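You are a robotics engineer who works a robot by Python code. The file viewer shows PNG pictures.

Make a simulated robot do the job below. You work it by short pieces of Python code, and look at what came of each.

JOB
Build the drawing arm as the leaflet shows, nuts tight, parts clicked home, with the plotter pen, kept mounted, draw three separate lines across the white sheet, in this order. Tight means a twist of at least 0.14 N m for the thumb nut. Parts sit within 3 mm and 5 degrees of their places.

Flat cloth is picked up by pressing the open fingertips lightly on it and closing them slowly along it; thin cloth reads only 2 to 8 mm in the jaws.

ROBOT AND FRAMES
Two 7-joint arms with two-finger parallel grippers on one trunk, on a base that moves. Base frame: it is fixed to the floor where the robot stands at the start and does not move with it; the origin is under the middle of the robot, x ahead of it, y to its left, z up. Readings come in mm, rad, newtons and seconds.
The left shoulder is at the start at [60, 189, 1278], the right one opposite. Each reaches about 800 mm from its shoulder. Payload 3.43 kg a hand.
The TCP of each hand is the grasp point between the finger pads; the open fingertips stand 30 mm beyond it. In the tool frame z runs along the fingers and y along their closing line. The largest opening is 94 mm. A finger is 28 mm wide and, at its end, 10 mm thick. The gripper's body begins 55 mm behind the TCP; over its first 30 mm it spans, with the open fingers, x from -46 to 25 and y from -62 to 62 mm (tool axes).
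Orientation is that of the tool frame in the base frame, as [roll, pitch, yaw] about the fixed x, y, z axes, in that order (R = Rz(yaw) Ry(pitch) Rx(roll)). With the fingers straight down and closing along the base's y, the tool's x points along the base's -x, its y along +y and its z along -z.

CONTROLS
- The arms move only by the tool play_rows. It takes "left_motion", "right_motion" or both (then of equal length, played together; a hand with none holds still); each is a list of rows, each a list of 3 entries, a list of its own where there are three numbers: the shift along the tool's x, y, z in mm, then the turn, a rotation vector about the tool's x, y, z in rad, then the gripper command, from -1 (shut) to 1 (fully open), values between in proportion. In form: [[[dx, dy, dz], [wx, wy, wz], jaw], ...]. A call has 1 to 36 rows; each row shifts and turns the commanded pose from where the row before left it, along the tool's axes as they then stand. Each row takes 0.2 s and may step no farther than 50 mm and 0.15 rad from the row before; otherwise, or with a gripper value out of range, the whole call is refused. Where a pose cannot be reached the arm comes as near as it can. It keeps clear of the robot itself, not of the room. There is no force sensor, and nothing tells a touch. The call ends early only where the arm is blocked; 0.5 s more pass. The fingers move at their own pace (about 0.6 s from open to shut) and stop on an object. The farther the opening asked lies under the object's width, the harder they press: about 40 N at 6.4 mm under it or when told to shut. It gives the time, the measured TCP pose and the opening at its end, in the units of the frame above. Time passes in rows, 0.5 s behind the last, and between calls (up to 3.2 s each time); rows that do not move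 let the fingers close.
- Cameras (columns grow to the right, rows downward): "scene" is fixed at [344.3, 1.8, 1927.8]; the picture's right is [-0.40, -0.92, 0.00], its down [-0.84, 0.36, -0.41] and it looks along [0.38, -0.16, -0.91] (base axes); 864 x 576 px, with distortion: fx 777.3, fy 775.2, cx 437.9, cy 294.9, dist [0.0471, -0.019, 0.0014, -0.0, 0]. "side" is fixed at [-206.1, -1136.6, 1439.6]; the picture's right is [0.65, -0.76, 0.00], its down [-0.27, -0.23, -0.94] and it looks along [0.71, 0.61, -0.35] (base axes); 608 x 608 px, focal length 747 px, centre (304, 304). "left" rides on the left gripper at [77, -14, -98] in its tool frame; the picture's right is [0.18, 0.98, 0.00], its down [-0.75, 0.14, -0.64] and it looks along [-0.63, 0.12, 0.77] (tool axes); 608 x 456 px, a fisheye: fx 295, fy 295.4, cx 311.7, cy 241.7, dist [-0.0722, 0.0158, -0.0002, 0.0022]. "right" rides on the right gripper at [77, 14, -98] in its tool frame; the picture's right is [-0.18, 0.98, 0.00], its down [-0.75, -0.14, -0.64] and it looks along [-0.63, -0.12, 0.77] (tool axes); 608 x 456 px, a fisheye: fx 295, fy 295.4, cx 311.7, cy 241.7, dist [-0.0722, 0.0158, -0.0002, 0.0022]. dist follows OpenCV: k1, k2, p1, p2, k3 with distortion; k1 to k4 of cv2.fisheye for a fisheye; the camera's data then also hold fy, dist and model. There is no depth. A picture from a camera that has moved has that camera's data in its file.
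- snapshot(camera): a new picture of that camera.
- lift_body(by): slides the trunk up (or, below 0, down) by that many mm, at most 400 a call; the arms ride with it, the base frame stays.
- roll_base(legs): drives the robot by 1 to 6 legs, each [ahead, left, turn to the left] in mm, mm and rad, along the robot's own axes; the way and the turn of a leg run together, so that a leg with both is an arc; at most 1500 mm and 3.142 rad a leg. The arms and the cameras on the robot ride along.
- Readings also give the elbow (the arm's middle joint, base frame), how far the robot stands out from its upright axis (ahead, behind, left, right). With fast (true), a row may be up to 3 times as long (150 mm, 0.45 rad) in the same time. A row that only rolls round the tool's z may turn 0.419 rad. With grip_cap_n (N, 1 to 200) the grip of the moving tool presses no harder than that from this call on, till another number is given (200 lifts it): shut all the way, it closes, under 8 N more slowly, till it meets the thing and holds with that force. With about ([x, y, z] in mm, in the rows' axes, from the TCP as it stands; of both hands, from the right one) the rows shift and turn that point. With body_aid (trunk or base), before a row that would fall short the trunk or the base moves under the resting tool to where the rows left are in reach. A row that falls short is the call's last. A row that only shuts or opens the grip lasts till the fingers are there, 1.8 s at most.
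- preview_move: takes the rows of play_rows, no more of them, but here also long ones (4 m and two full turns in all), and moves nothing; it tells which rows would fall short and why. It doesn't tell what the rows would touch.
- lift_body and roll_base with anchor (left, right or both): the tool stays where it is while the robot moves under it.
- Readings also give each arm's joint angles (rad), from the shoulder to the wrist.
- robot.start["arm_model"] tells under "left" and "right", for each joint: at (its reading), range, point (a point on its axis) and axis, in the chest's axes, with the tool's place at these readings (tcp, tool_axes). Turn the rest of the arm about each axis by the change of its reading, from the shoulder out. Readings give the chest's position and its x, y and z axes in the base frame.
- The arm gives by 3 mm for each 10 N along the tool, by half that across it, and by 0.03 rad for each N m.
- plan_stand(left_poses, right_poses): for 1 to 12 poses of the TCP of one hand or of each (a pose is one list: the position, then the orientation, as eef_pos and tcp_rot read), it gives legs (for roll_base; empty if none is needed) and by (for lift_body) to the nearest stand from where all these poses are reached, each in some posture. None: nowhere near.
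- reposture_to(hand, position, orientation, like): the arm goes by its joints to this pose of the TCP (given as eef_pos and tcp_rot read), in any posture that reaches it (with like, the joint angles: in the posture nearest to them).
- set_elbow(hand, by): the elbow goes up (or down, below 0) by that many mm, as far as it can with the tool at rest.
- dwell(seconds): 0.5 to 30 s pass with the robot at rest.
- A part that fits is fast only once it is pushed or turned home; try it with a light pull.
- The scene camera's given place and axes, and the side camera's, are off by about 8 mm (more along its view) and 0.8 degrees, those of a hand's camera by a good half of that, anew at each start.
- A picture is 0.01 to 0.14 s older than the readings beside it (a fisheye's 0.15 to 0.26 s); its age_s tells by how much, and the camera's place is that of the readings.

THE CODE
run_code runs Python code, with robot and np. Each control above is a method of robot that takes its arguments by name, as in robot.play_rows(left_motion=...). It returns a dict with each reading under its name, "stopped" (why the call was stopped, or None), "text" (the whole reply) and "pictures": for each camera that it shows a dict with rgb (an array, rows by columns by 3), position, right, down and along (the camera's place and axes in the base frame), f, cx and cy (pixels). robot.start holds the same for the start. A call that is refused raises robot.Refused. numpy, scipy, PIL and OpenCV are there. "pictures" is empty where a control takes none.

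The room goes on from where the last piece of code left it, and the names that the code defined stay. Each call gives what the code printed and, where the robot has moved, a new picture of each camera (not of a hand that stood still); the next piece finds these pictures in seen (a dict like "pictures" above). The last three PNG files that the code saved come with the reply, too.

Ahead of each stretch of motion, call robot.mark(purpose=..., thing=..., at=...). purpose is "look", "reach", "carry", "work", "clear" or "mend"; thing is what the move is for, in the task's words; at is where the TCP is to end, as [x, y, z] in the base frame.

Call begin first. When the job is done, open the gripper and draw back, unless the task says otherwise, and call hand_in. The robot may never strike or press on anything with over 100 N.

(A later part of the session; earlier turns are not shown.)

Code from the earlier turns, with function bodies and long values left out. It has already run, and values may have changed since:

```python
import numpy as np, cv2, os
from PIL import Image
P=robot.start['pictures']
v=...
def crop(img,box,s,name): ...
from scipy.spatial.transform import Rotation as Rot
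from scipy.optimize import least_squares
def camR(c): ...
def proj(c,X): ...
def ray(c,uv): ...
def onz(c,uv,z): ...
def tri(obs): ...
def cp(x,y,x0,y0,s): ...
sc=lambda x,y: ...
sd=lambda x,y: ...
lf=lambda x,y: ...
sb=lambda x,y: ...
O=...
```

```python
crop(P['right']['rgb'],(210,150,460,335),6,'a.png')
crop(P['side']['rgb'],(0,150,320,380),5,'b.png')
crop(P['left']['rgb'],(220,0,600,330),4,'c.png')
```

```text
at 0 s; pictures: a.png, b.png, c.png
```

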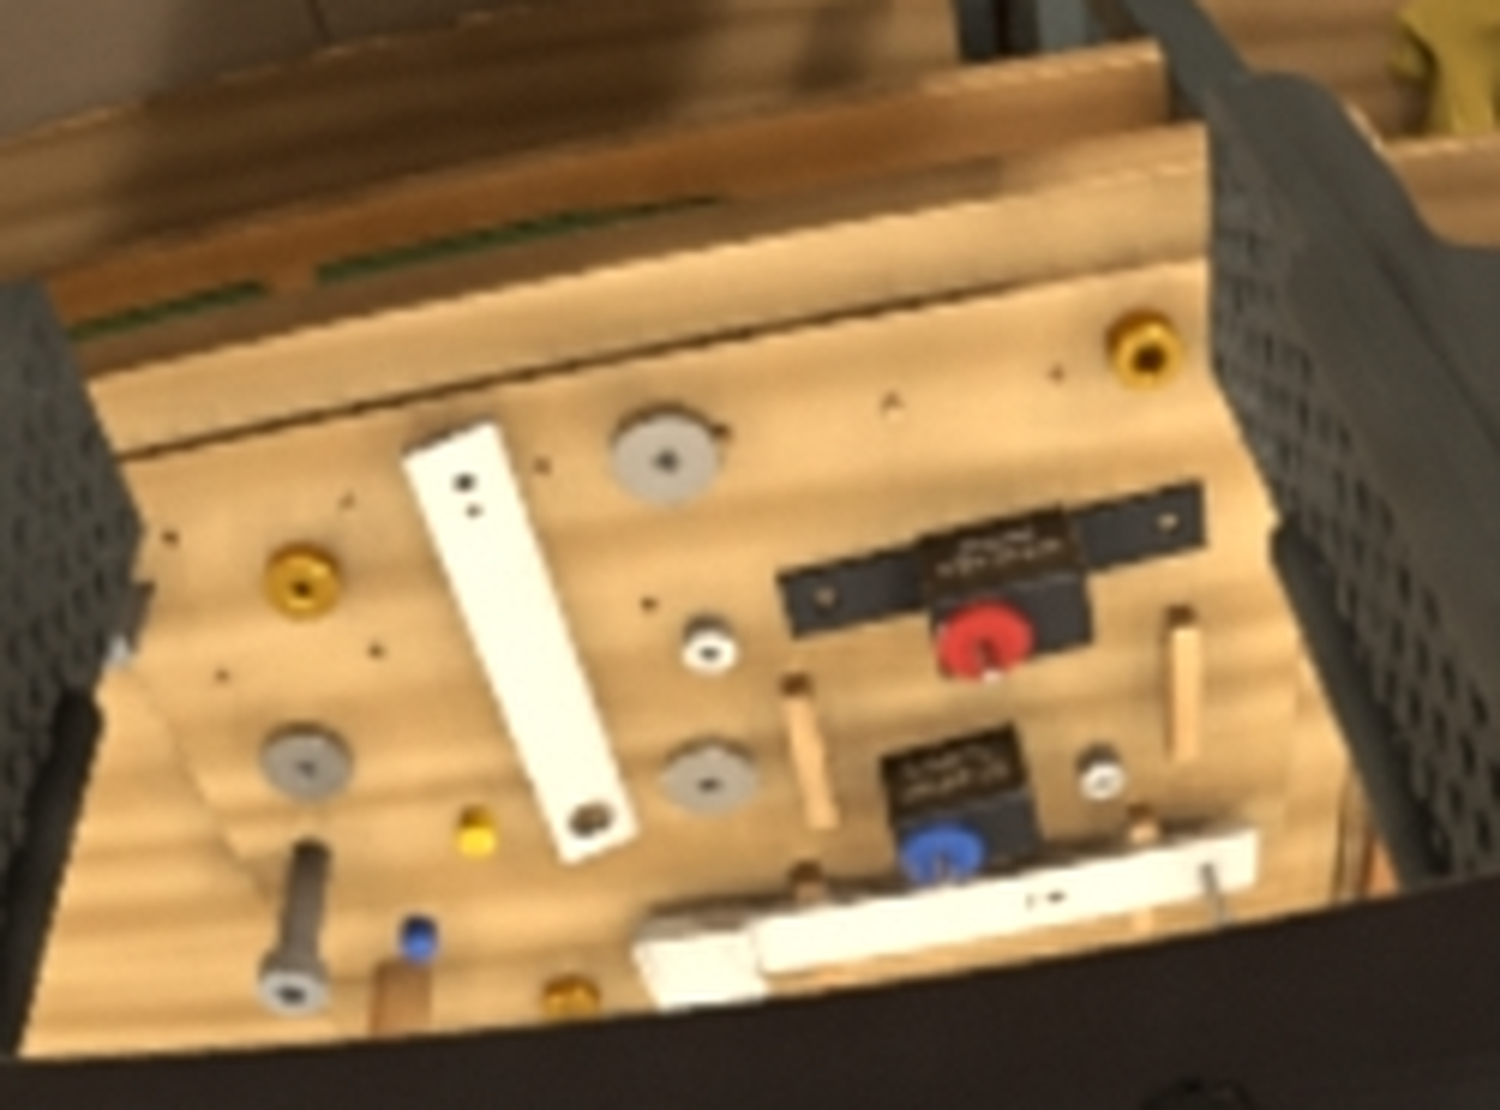

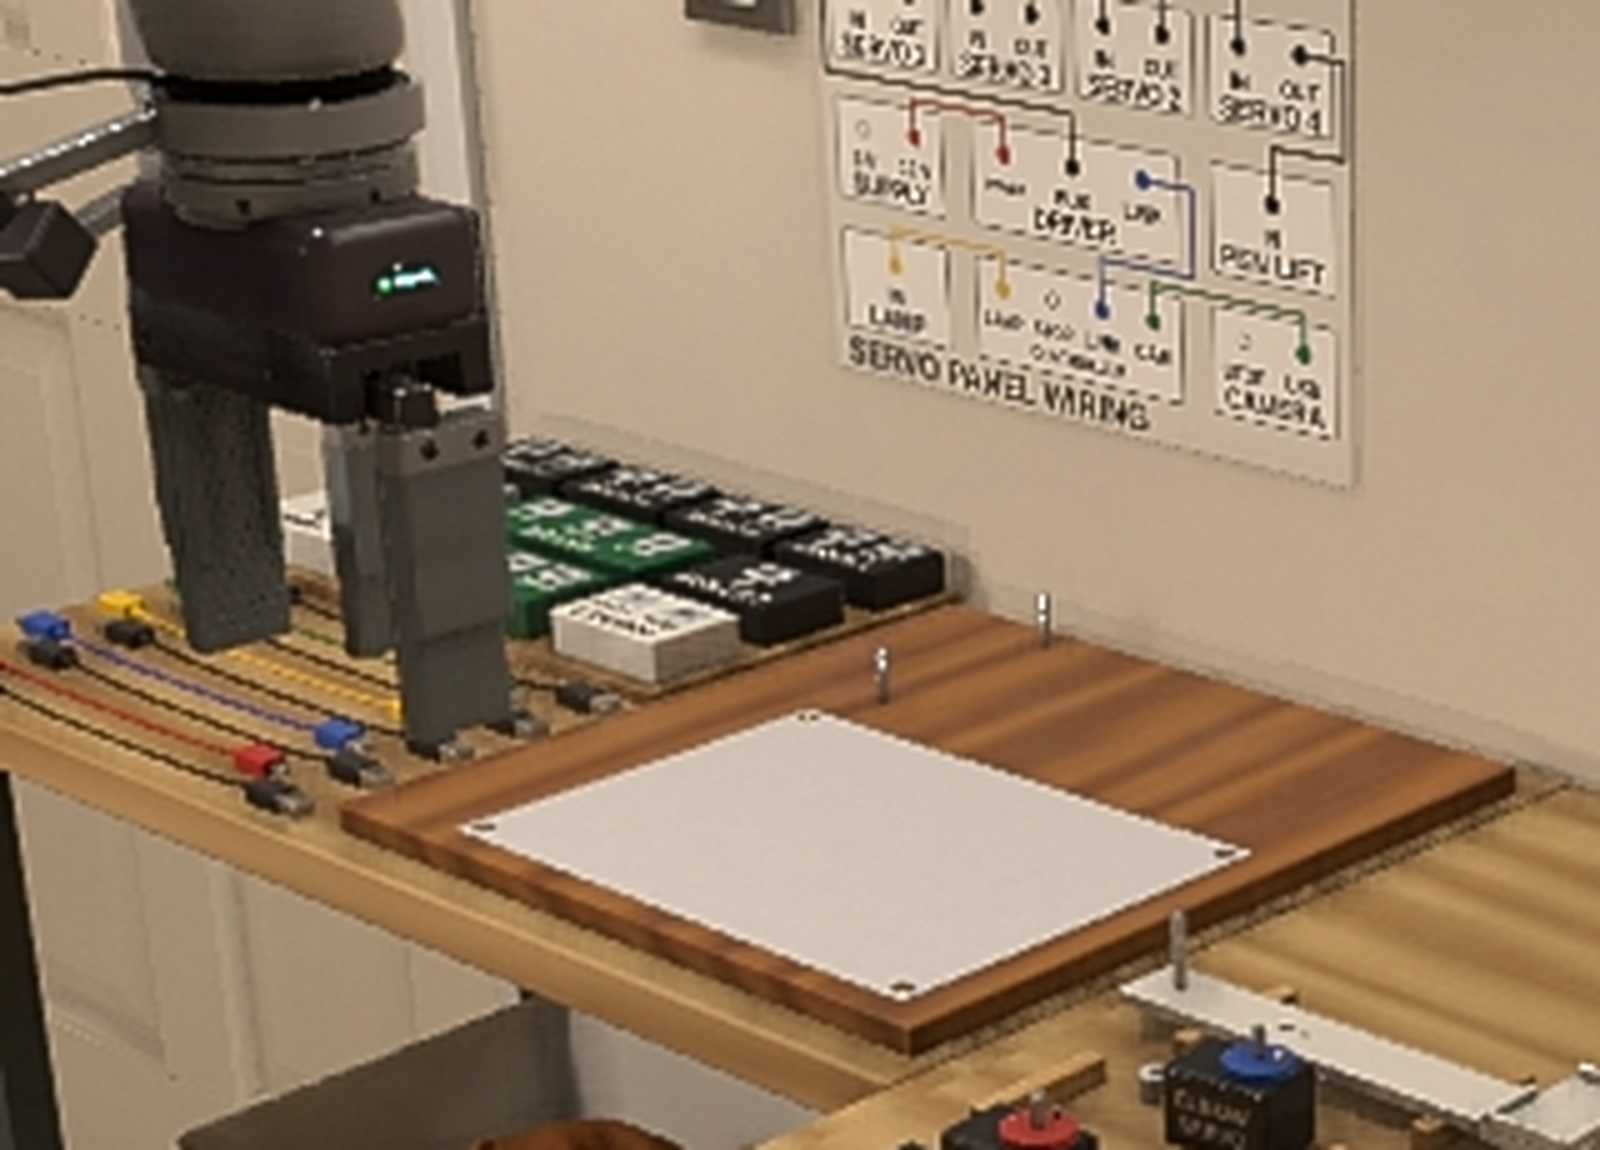

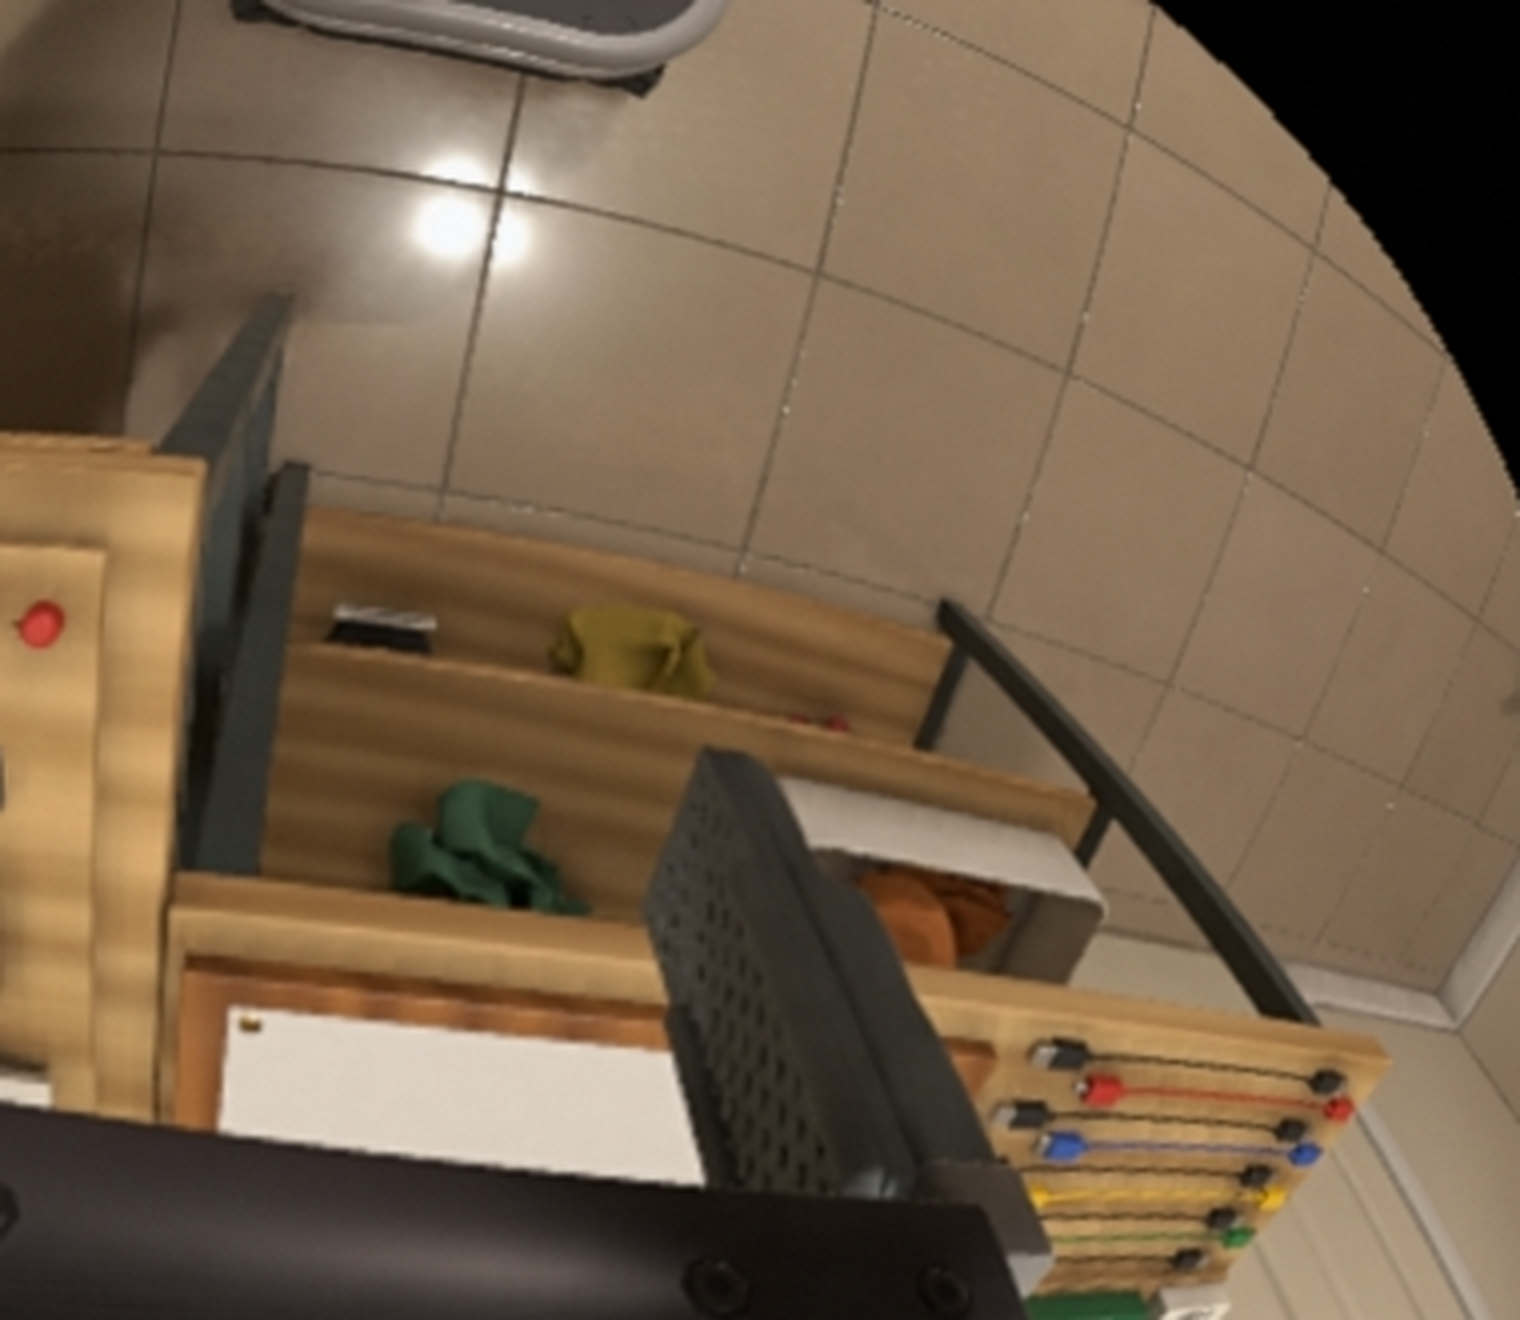

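```python
rt=lambda x,y:cp(x,y,210,150,6); s2=lambda x,y:cp(x,y,0,150,5); l2=lambda x,y:cp(x,y,220,0,4)
OB={
'pen top':dict(scene=sc(951,68),side=sd(1438,96)),
'sleeve top':dict(scene=sc(1021,355),side=sd(1296,507),left=lf(322,612),right=rt(291,994)),
'w1':dict(scene=sc(802,922),side=sd(512,709),left=lf(619,182),right=rt(666,461)),
'w2':dict(scene=sc(660,591),side=sd(864,549),right=rt(709,783)),
'w3':dict(scene=sc(1013,539),side=sd(1141,738),left=lf(384,425),right=rt(306,767)),
'nutA':dict(scene=sc(1060,747),side=sd(875,805),left=lf(377,243),right=rt(301,588)),
'nutB':dict(scene=sc(701,274),right=rt(571,1004)),
'collar':dict(scene=sc(462,1103),side=sd(150,559),left=lf(1027,168),right=rt(1149,357)),
'sp1':dict(scene=sc(711,743),side=sd(695,604),left=lf(646,391),right=rt(709,652)),
'sp2':dict(scene=sc(308,659),left=lf(997,645),right=rt(1102,779)),
'ycap':dict(scene=sc(845,488),side=sd(1103,617),left=lf(497,532),right=rt(476,837)),
'bcap':dict(scene=sc(864,336),left=lf(469,626),right=rt(418,942)),
'rcap':dict(side=sd(84,522),left=lf(1149,186)),
'fa big':dict(scene=sc(751,532),side=sd(988,580),left=lf(572,538),right=rt(591,820)),
'fa hole':dict(scene=sc(953,874),side=sd(648,783),left=lf(482,168),right=rt(463,482)),
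'fa pin':dict(scene=sc(939,850),left=lf(487,196),right=rt(474,511)),
'ua hole':dict(scene=sc(297,515),side=sd(765,333),right=rt(1055,897)),
'ua pin':dict(scene=sc(321,506),side=sd(785,341),right=rt(1031,902)),
'sh shaft':dict(scene=sc(530,823),side=sd(465,412),right=rt(991,677)),
'el shaft':dict(scene=sc(469,578),side=sd(730,332)),
'post':dict(scene=sc(158,540),side=sd(633,195)),
'post b':dict(scene=sc(160,574),side=sd(637,286),right=rt(1208,872)),
'sh h1':dict(scene=sc(626,803),side=sd(585,597),left=lf(745,366),right=rt(826,597)),
'sh h2':dict(scene=sc(362,940),side=sd(312,495),left=lf(1066,372),right=rt(1168,521)),
'pin1':dict(scene=sb(1281,857),side=sd(303,287),left=l2(250,1024)),
'pin2':dict(scene=sb(1095,429),side=sd(690,122)),
'pin3':dict(scene=sb(398,706),side=s2(808,717)),
'pin4':dict(scene=sb(549,1172),side=s2(485,827)),
'bc1':dict(scene=sb(1378,885),side=sd(312,338),left=l2(186,970)),
'bc2':dict(scene=sb(1012,62),side=sd(1036,20)),
'bc3':dict(scene=sb(76,408),side=s2(955,603)),
'bc4':dict(scene=sb(353,1326),side=s2(342,806)),
'studN top':dict(scene=sb(369,577),side=s2(882,650)),
'studN b':dict(scene=sb(391,602),side=s2(883,699)),
'studF top':dict(scene=sb(289,335),side=s2(1043,595)),
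'studF b':dict(scene=sb(311,361),side=s2(1044,645)),
'leaf bl':dict(scene=cp(238,1048,470,0,5),side=cp(45,778,360,215,5)),
'leaf br':dict(scene=cp(1372,692,470,0,5),side=cp(1040,1162,360,215,5),left=lf(157,688)),
'leaf tl':dict(scene=cp(128,158,470,0,5),side=cp(287,57,360,215,5)),
}
def adj(c,p):
    c=dict(c); R=Rot.from_rotvec(p[3:]).as_matrix()@camR(c)
    c['position']=np.array(c['position'])+p[:3]; c['right'],c['down'],c['along']=R.T; return c
names=list(OB); cams=['scene','side','left','right']
X0=np.array([tri([(P[c],uv) for c,uv in OB[n].items()])[0] for n in names])
def res(v):
    C={c:adj(P[c],v[6*i:6*i+6]) for i,c in enumerate(cams)}; X=v[24:].reshape(-1,3); r=[]
    for n,x in zip(names,X):
        for c,uv in OB[n].items(): r+=list((proj(C[c],x)[0]-uv)/0.4)
    for i,c in enumerate(cams):
        s=1 if i<2 else .55
        r+=list(v[6*i:6*i+3]/(6*s))+list(v[6*i+3:6*i+6]/(0.009*s))
    ix=lambda n:X[names.index(n)]
    for g in [['w1','w2','w3'],['pin1','pin2','pin3','pin4'],['bc1','bc2','bc3','bc4','studN b','studF b'],['sp1','sp2'],['sh h1','sh h2'],['fa big','fa hole','fa pin'],['nutA','nutB']]:
        z=np.array([ix(n)[2] for n in g]); r+=list((z-z.mean())/0.3)
    for a,b in [('studN top','studN b'),('studF top','studF b'),('post','post b')]: r+=list((ix(a)-ix(b))[:2]/0.3)
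    return np.array(r)
S=least_squares(res,np.r_[np.zeros(24),X0.ravel()],loss='soft_l1',x_scale=np.r_[np.tile([1,1,1,.001,.001,.001],4),np.ones(X0.size)])
print(S.cost); 
for i,c in enumerate(cams): print(c,S.x[6*i:6*i+3],np.degrees(S.x[6*i+3:6*i+6]))
C0={c:adj(P[c],S.x[6*i:6*i+6]) for i,c in enumerate(cams)}
W=dict(zip(names,S.x[24:].reshape(-1,3)))
for n in names: print(n,W[n],[np.round(proj(C0[c],W[n])[0]-uv,1).tolist() for c,uv in OB[n].items()])
for nm,uv,z in [('T1 corner',l2(205,460),800),('T2 c',l2(170,905),800),('T2 cl',l2(1388,1060),800),('leg1',l2(292,295),0),('leg1',l2(265,293),0),('leg2',l2(308,466),0),('base fl',l2(645,96),0),('base fr',l2(237,18),0),('base fl',l2(645,96),80),('base fr',l2(237,18),80),('shelf',l2(305,506),200),('shelf2',l2(290,648),500)]:
    print(nm,onz(C0['left'],uv,z))
print(tri([(C0['left'],l2(645,96)),(C0['right'],(412,33))]),tri([(C0['left'],l2(237,18)),(C0['right'],(328,37))]))
```

```text
30.067689123102824
scene [-2.25  1.23 -3.69] [0.08 0.81 1.11]
side [ 0.4  -0.81  6.94] [-0.4  -0.13  0.03]
left [-0.72  2.21  3.57] [ 0.13  0.14 -0.08]
right [ 1.31 -2.44 -5.62] [-0.15  0.24 -0.22]
pen top [ 767.59 -449.64  973.32] [[0.1, -0.2], [-0.2, 0.1]]
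sleeve top [ 690.51 -462.04  876.58] [[0.0, 0.1], [0.0, -0.0], [0.1, 0.7], [-0.1, -0.5]]
w1 [ 537.03 -305.44  818.98] [[-0.1, 0.1], [0.1, -0.0], [-0.1, -0.0], [-0.0, 0.0]]
w2 [ 673.07 -313.65  818.99] [[0.0, 0.1], [0.1, -0.0], [0.1, 0.0]]
w3 [ 641.48 -447.72  819.  ] [[0.0, 0.1], [0.0, -0.1], [0.5, -0.1], [-0.2, 0.2]]
nutA [ 560.14 -422.41  823.48] [[-0.1, 0.0], [-0.0, 0.2], [-0.0, 0.0], [-0.0, 0.0]]
nutB [ 787.47 -385.48  823.39] [[0.0, 0.2], [0.0, 0.8]]
collar [ 522.93 -163.78  822.37] [[-0.0, 0.1], [0.1, 0.0], [-0.0, -0.0], [-0.0, 0.2]]
sp1 [ 610.57 -304.22  822.02] [[-0.0, -0.1], [0.0, 0.0], [-0.0, -0.3], [0.1, 0.1]]
sp2 [ 697.37 -178.73  821.99] [[0.2, 0.0], [0.2, -0.0], [0.0, 0.2]]
ycap [ 684.38 -397.47  820.79] [[0.0, -0.0], [-0.1, 0.3], [-0.1, 0.0], [0.2, 0.2]]
bcap [ 740.24 -434.5   819.46] [[0.1, 0.0], [0.1, 0.1], [0.1, -0.1]]
rcap [ 525.13 -129.12  821.91] [[-0.1, 0.1], [-0.0, 0.1]]
fa big [ 681.37 -356.15  820.47] [[0.2, 0.1], [0.2, -0.2], [0.2, 0.1], [0.1, -0.3]]
fa hole [ 532.37 -364.26  820.42] [[-0.0, -0.0], [0.0, -0.1], [-0.1, -0.1], [0.1, 0.0]]
fa pin [ 542.6  -363.67  820.49] [[-0.1, -0.2], [-0.1, -0.0], [-0.1, -0.3]]
ua hole [ 751.2  -196.53  827.57] [[0.1, -0.0], [0.1, -0.1], [0.1, -0.2]]
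ua pin [ 750.87 -206.15  828.1 ] [[-0.0, 0.1], [0.1, -0.2], [-0.1, -0.2]]
sh shaft [ 598.31 -220.83  862.03] [[0.0, -0.2], [-0.1, -0.1], [0.0, -0.3]]
el shaft [ 691.85 -239.1   861.16] [[0.0, -0.1], [-0.2, 0.1]]
post [ 748.52 -138.9   861.33] [[0.0, 0.1], [0.1, -0.1]]
post b [ 748.5  -138.91  828.49] [[-0.1, -0.2], [-0.1, -0.2], [-0.3, -0.6]]
sh h1 [ 602.58 -266.42  814.08] [[-0.2, 0.5], [0.2, 0.1], [0.1, -0.0], [-0.3, 0.5]]
sh h2 [ 592.07 -155.22  814.01] [[-0.2, 0.3], [-0.0, 0.3], [-0.8, 0.1], [0.2, 0.3]]
pin1 [690.36 -36.81 816.94] [[0.2, 0.1], [0.3, -0.1], [0.3, 0.0]]
pin2 [882.11 -29.93 816.97] [[-0.0, -0.1], [-0.1, 0.2]]
pin3 [871.83 247.98 816.92] [[0.0, -0.1], [-0.1, -0.1]]
pin4 [680.68 241.16 816.96] [[-0.0, -0.1], [-0.2, 0.1]]
bc1 [667.6  -66.14 815.45] [[0.1, -0.1], [-0.3, -0.5], [-0.1, -0.0]]
bc2 [1053.85  -52.77  815.54] [[-0.0, 0.2], [0.2, -0.1]]
bc3 [1040.71  332.72  815.52] [[0.0, -0.0], [-0.1, -0.1]]
bc4 [655.31 316.71 815.51] [[0.0, -0.1], [-0.2, -0.2]]
studN top [914.32 240.43 841.7 ] [[-0.3, -0.0], [-0.0, 0.2]]
studN b [914.34 240.51 815.63] [[0.1, 0.1], [0.3, 0.3]]
studF top [1025.47  244.48  841.37] [[-0.4, -0.2], [0.1, 0.5]]
studF b [1025.55  244.53  815.61] [[0.2, 0.6], [0.3, -0.1]]
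leaf bl [ 887.04 -368.18  799.86] [[0.1, -0.5], [-0.6, 0.2]]
leaf br [ 864.02 -781.96  805.41] [[-0.2, -0.1], [0.0, -0.1], [-0.4, -0.8]]
leaf tl [1030.72 -370.93 1065.39] [[-0.0, 0.1], [0.1, -0.1]]
T1 corner [466.36 -83.26 800.  ]
T2 c [648.42 -76.06 800.  ]
T2 cl [620.15 703.02 800.  ]
leg1 [503.74 -96.24   0.  ]
leg1 [ 505.47 -122.54    0.  ]
leg2 [684.39 -49.53   0.  ]
base fl [212.02 192.6    0.  ]
base fr [ 211.47 -200.29    0.  ]
base fl [222.17 176.02  80.  ]
base fr [ 221.66 -190.04   80.  ]
shelf [666.08 -46.04 200.  ]
shelf2 [667.  -41.2 500. ]
(array([ 209.79,  205.19, -114.82]), [array([-3.1,  1.7]), array([ 2. , -2.3])]) (array([ 215.74, -197.19,   27.69]), [array([-0.2,  0.2]), array([ 0.1, -0.2])])
at 0 s; pictures: none, as the robot has not moved
```

```python
ims={'scene':[],'side':[]}
for i in range(6):
    for c in ims:
        r=robot.snapshot(camera=c); ims[c].append(r['pictures'][c]['rgb'].astype(float))
print(r['t'], r['text'])
for c in ims: print(c,np.std(np.array(ims[c]),0).mean())
AV={c:np.mean(ims[c],0) for c in ims}
def rect(c,img,o,u,v,w,h,s):
    xs,ys=np.meshgrid(np.arange(int(w*s))/s,np.arange(int(h*s))/s)
    X=o+xs.reshape(-1,1)*u+ys.reshape(-1,1)*v
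    uv=proj(c,X).astype(np.float32)
    return np.clip(cv2.remap(img.astype(np.float32),uv[:,0].reshape(xs.shape),uv[:,1].reshape(xs.shape),cv2.INTER_LANCZOS4),0,255).astype(np.uint8)
u=W['leaf br']-W['leaf bl']; u[2]=0; u/=np.linalg.norm(u); v=W['leaf bl']-W['leaf tl']; v-=u*(u@v); v/=np.linalg.norm(v)
Image.fromarray(rect(C0['scene'],AV['scene'],W['leaf tl'],u,v,420,305,4)).save('a.png')
Image.fromarray(rect(C0['side'],AV['side'],W['leaf tl'],u,v,420,305,4)).save('b.png')
```

```text
Traceback (most recent call last):
  File "code6", line 6, in <module>
    print(r['t'], r['text'])
          ~^^^^^
KeyError: 't'
at 0 s; pictures: none, as the robot has not moved
```

```python
print(r.keys(), r['text'])
for c in ims: print(c,np.std(np.array(ims[c]),0).mean())
AV={c:np.mean(ims[c],0) for c in ims}
def rect(c,img,o,u,v,w,h,s):
    xs,ys=np.meshgrid(np.arange(int(w*s))/s,np.arange(int(h*s))/s)
    X=o+xs.reshape(-1,1)*u+ys.reshape(-1,1)*v
    uv=proj(c,X).astype(np.float32)
    return np.clip(cv2.remap(img.astype(np.float32),uv[:,0].reshape(xs.shape),uv[:,1].reshape(xs.shape),cv2.INTER_LANCZOS4),0,255).astype(np.uint8)
u=W['leaf br']-W['leaf bl']; u[2]=0; u/=np.linalg.norm(u); v=W['leaf bl']-W['leaf tl']; v-=u*(u@v); v/=np.linalg.norm(v)
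LU,LV=u,v
Image.fromarray(rect(C0['scene'],AV['scene'],W['leaf tl'],u,v,420,305,4)).save('a.png')
Image.fromarray(rect(C0['side'],AV['side'],W['leaf tl'],u,v,420,305,4)).save('b.png')
```

```text
dict_keys(['stopped', 'text', 'taken', 'pictures']) taken
scene 0.6786209584194836
side 0.6727654290763652
at 0 s; pictures: a.png, b.png
```

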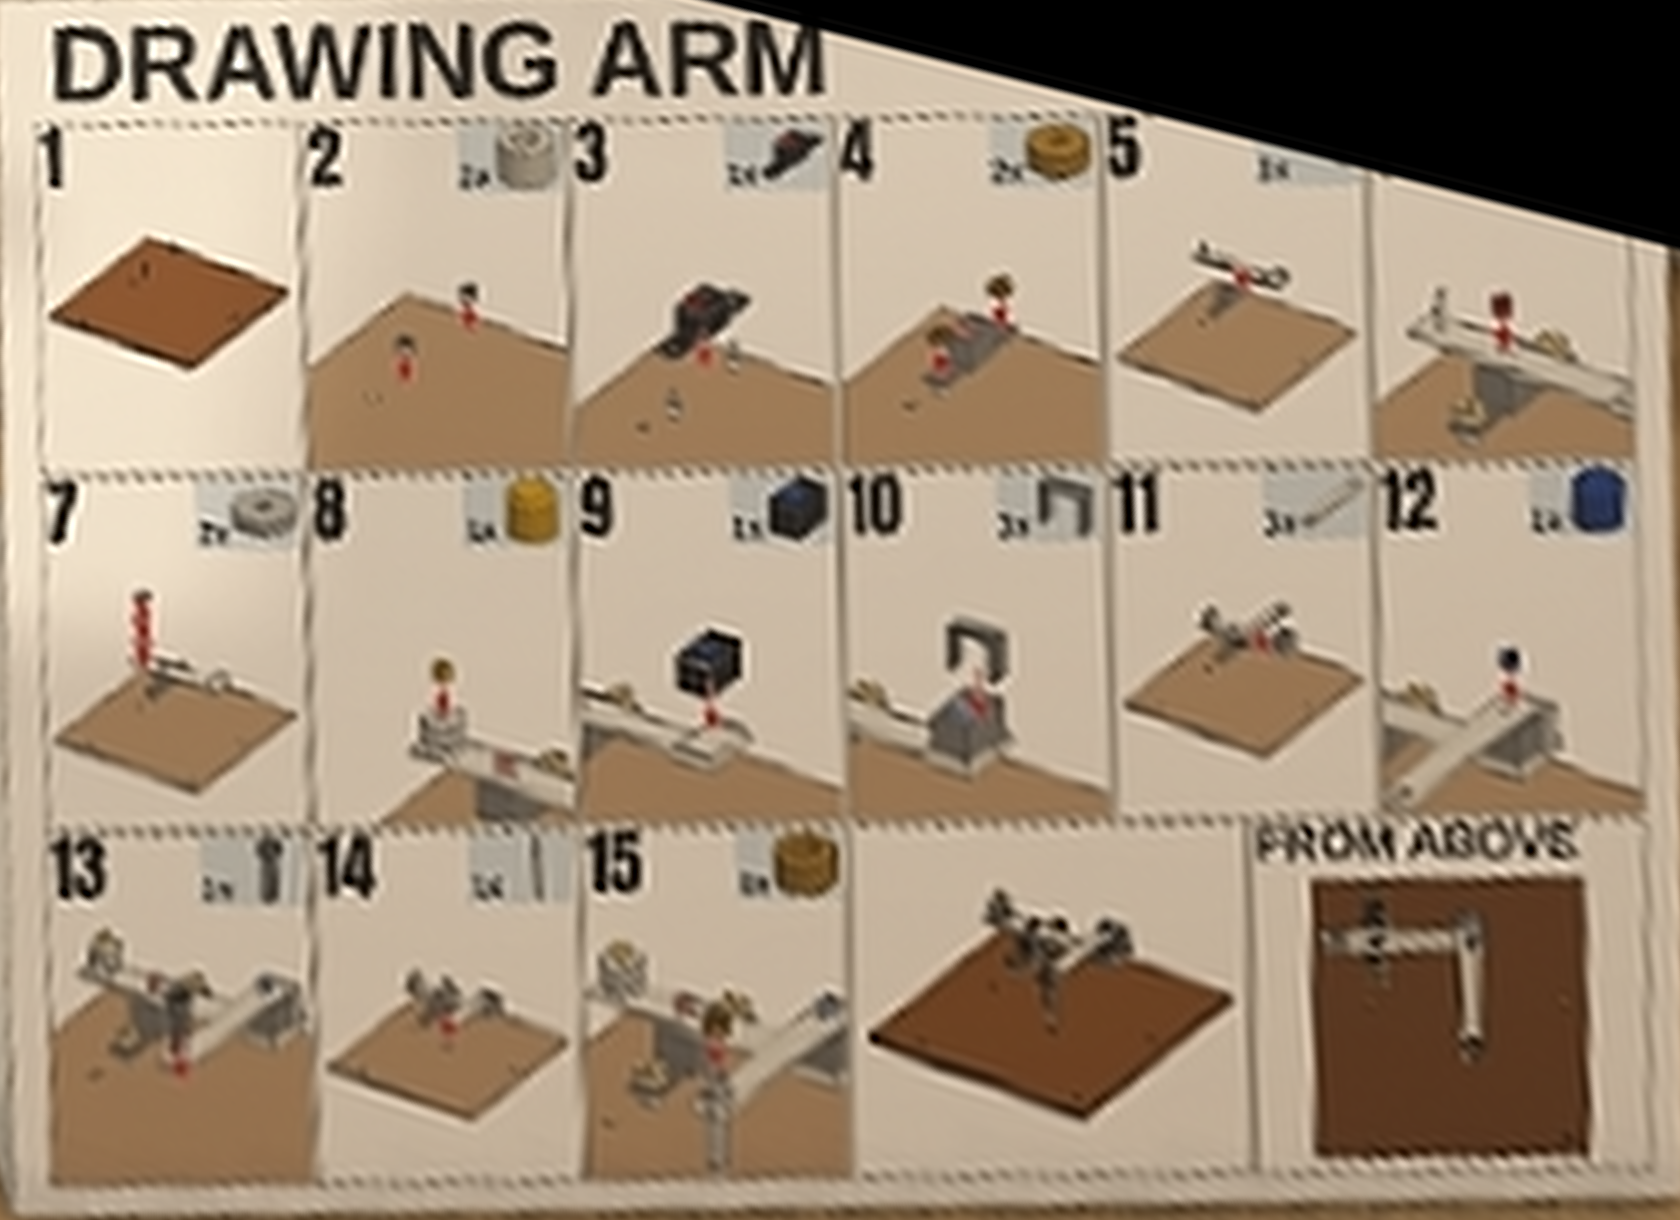

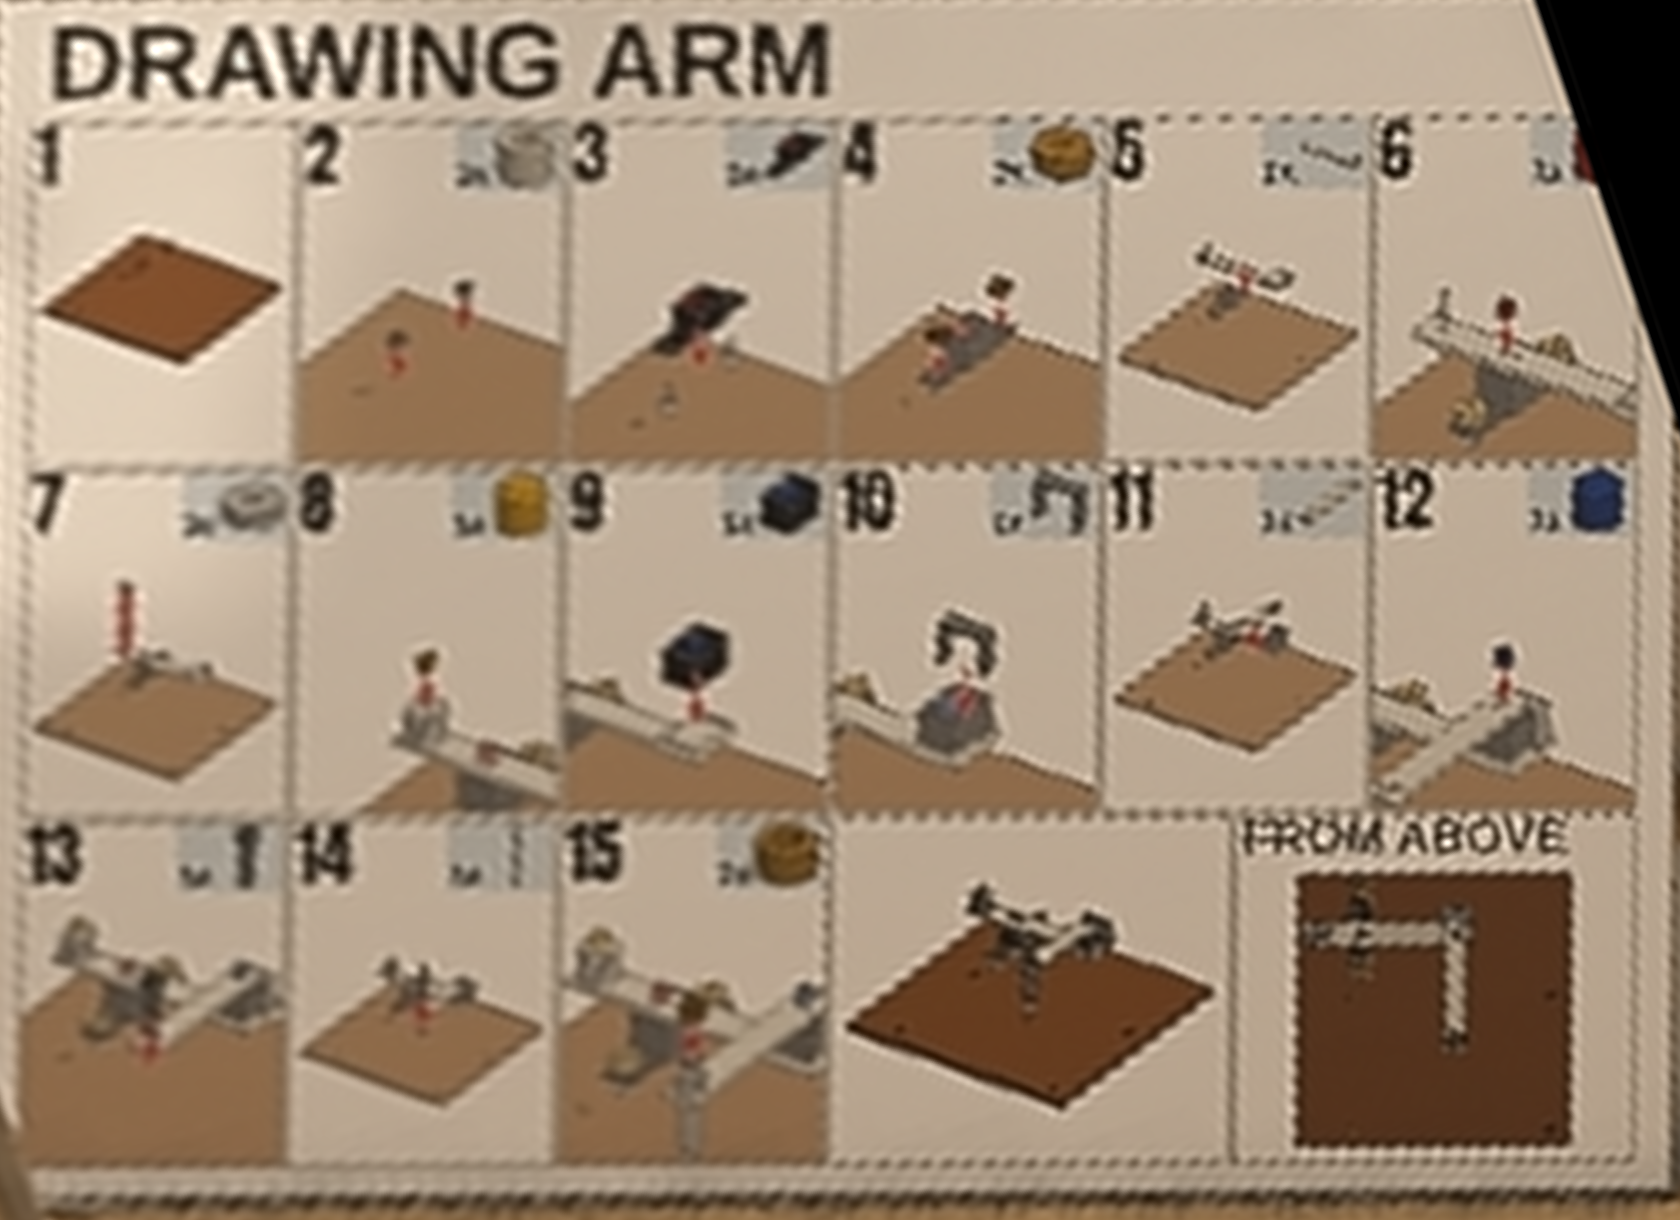

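```python
AM=robot.start['arm_model']
def fk(hand,q):
    m=AM[hand]; T=np.eye(4); pts=[]
    for i in range(7):
        a=np.array(m['axis'][i]); a/=np.linalg.norm(a); p=np.array(m['point'][i])
        pts.append((T@np.r_[p,1])[:3])
        R=Rot.from_rotvec(a*(q[i]-m['at'][i])).as_matrix(); Ti=np.eye(4); Ti[:3,:3]=R; Ti[:3,3]=p-R@p; T=T@Ti
    E=np.eye(4); E[:3,:3]=np.array(m['tool_axes']).T; E[:3,3]=m['tcp']
    return T@E,np.array(pts)
# planar reach with vertical tool
import itertools
best={}
rng=np.array(AM['left']['range'])
for q2 in np.linspace(rng[1,0],rng[1,1],45):
  for q3 in np.linspace(rng[2,0],rng[2,1],22):
    for q6 in [0.9,0.7,0.4,0.0]:
        q4=np.pi-q2-q3-q6
        if not rng[3,0]<q4<rng[3,1]: continue
        T,_=fk('left',[0,q2,q3,q4,0,q6,0]); z=int(round(T[2,3]/25)*25); r=T[0,3]-58.4
        b=best.setdefault(z,[1e9,-1e9,None]); b[0]=min(b[0],r)
        if r>b[1]: b[1]=r; b[2]=np.round([q2,q3,q4,q6],2)
for z in sorted(best): print(z,np.round(best[z][:2]),best[z][2])
print(fk('left',[0,0,0,0,0,0,0]))
dn=[np.pi,0,np.pi]
print(robot.plan_stand(left_poses=[[1025,244,870]+dn,[914,240,870]+dn]))
```

```text
-775 [ 82. 177.] [ 2.71 -0.25  0.69  0.  ]
-750 [114. 249.] [ 2.71 -0.05  0.09  0.4 ]
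-725 [137. 304.] [ 2.57 -0.15  0.33  0.4 ]
-700 [154. 340.] [ 2.43 -0.15  0.46  0.4 ]
-675 [166. 368.] [ 2.36 -0.25  0.63  0.4 ]
-650 [164. 403.] [ 2.43 -0.15  0.16  0.7 ]
-625 [167. 431.] [ 2.36 -0.25  0.33  0.7 ]
-600 [170. 450.] [ 2.22 -0.15  0.37  0.7 ]
-575 [195. 469.] [ 2.22 -0.35  0.57  0.7 ]
-550 [207. 489.] [ 2.29 -0.35  0.3   0.9 ]
-525 [217. 508.] [ 2.09 -0.15  0.31  0.9 ]
-500 [223. 520.] [ 1.95 -0.05  0.34  0.9 ]
-475 [225. 532.] [ 2.02 -0.35  0.58  0.9 ]
-450 [222. 539.] [ 1.95 -0.35  0.64  0.9 ]
-425 [216. 547.] [ 1.81 -0.25  0.68  0.9 ]
-400 [206. 552.] [ 1.68 -0.15  0.72  0.9 ]
-375 [193. 554.] [ 1.61 -0.15  0.79  0.9 ]
-350 [168. 555.] [ 1.61 -0.25  0.89  0.9 ]
-325 [148. 555.] [ 1.54 -0.25  0.96  0.9 ]
-300 [145. 553.] [ 1.47 -0.25  1.02  0.9 ]
-275 [140. 549.] [ 1.4  -0.25  1.09  0.9 ]
-250 [127. 543.] [ 1.26 -0.15  1.13  0.9 ]
-225 [108. 536.] [ 1.2  -0.15  1.2   0.9 ]
-200 [115. 525.] [ 1.06 -0.05  1.23  0.9 ]
-175 [200. 510.] [ 1.06 -0.25  1.44  0.9 ]
-150 [159. 495.] [ 0.92 -0.15  1.47  0.9 ]
-125 [192. 475.] [ 0.92 -0.35  1.67  0.9 ]
-100 [223. 452.] [ 0.72 -0.15  1.68  0.9 ]
-75 [176. 422.] [ 0.65 -0.25  1.85  0.9 ]
-50 [240. 385.] [ 0.51 -0.25  1.98  0.9 ]
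-25 [176. 324.] [ 0.3  -0.25  2.19  0.9 ]
(array([[  1.  ,  -0.  ,  -0.  ,  57.35],
       [  0.  ,   1.  ,   0.  , 190.7 ],
       [  0.  ,  -0.  ,   1.  , 793.31],
       [  0.  ,   0.  ,   0.  ,   1.  ]]), array([[ 58.4 , 189.9 , -99.7 ],
       [ 58.29, 190.01,   0.3 ],
       [ 58.07, 190.15, 159.12],
       [ 92.59, 190.36, 317.84],
       [ 57.83, 190.39, 404.25],
       [ 57.58, 190.57, 588.31],
       [ 57.55, 190.63, 658.31]]))
{'stopped': None, 'text': 'legs: [[375.0, 150.0, 0.0], [0.0, 0.0, -1.047]]\nby: -100.0', 'legs': [[375.0, 150.0, 0.0], [0.0, 0.0, -1.047]], 'by': -100.0, 'pictures': {}}
at 0 s; pictures: scene, side
```

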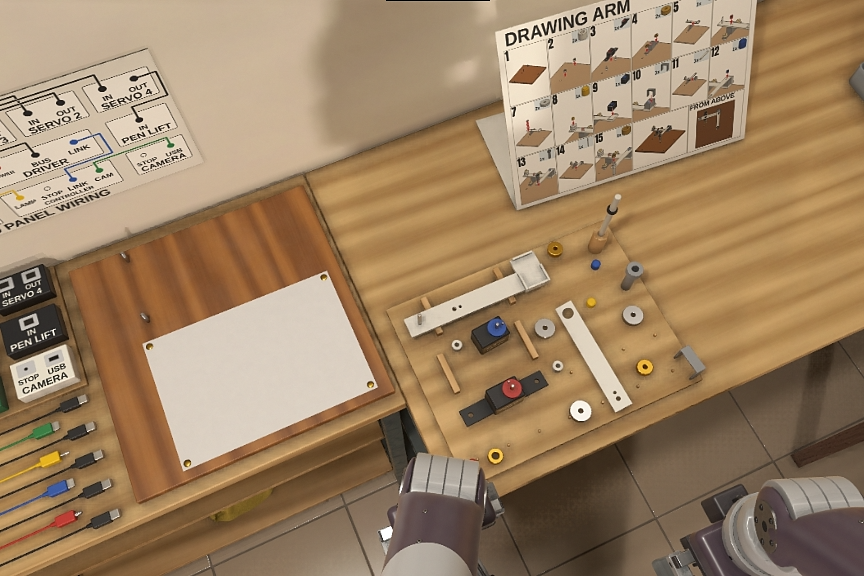

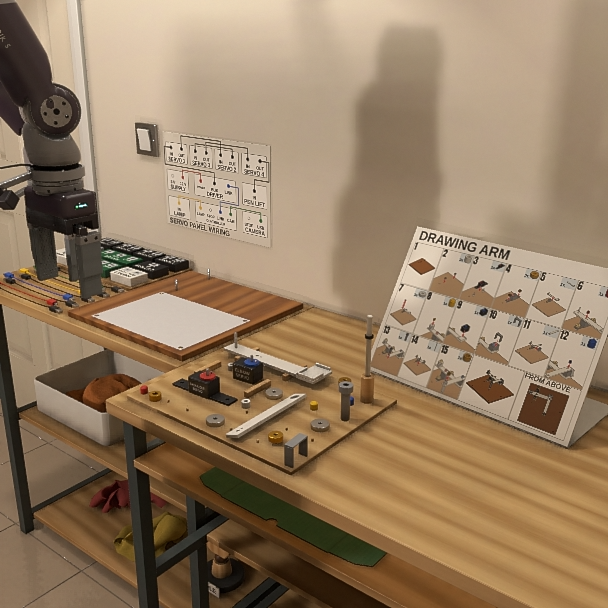

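```python
a=Image.fromarray(P['right']['rgb']).crop((300,0,460,60)).resize((1280,480),Image.LANCZOS)
b=Image.fromarray(P['left']['rgb']).crop((260,0,420,60)).resize((1280,480),Image.LANCZOS)
m=Image.new('RGB',(1280,960)); m.paste(a,(0,0)); m.paste(b,(0,480)); m.save('a.png')
crop(P['side']['rgb'],(0,330,330,608),4,'b.png')
crop(P['right']['rgb'],(200,80,608,300),4,'c.png')
# wall: poster corners
print(tri([(C0['scene'],(203,161)),(C0['side'],s2(1357,487))]),tri([(C0['scene'],(148,49)),(C0['side'],(270,144))]))
for uv in [sb(1020,15),sb(20,385)]: print(onz(C0['scene'],uv,800))
```

```text
(array([1083.97,   77.5 ,  920.68]), [array([ 0.1, -0.5]), array([-0.3,  0.2])]) (array([1079.9 ,   75.52, 1171.56]), [array([ 0.4, -1.9]), array([-0.8,  0.6])])
[1084.76  -64.13  800.  ]
[1068.73  355.45  800.  ]
at 0 s; pictures: a.png, b.png, c.png
```

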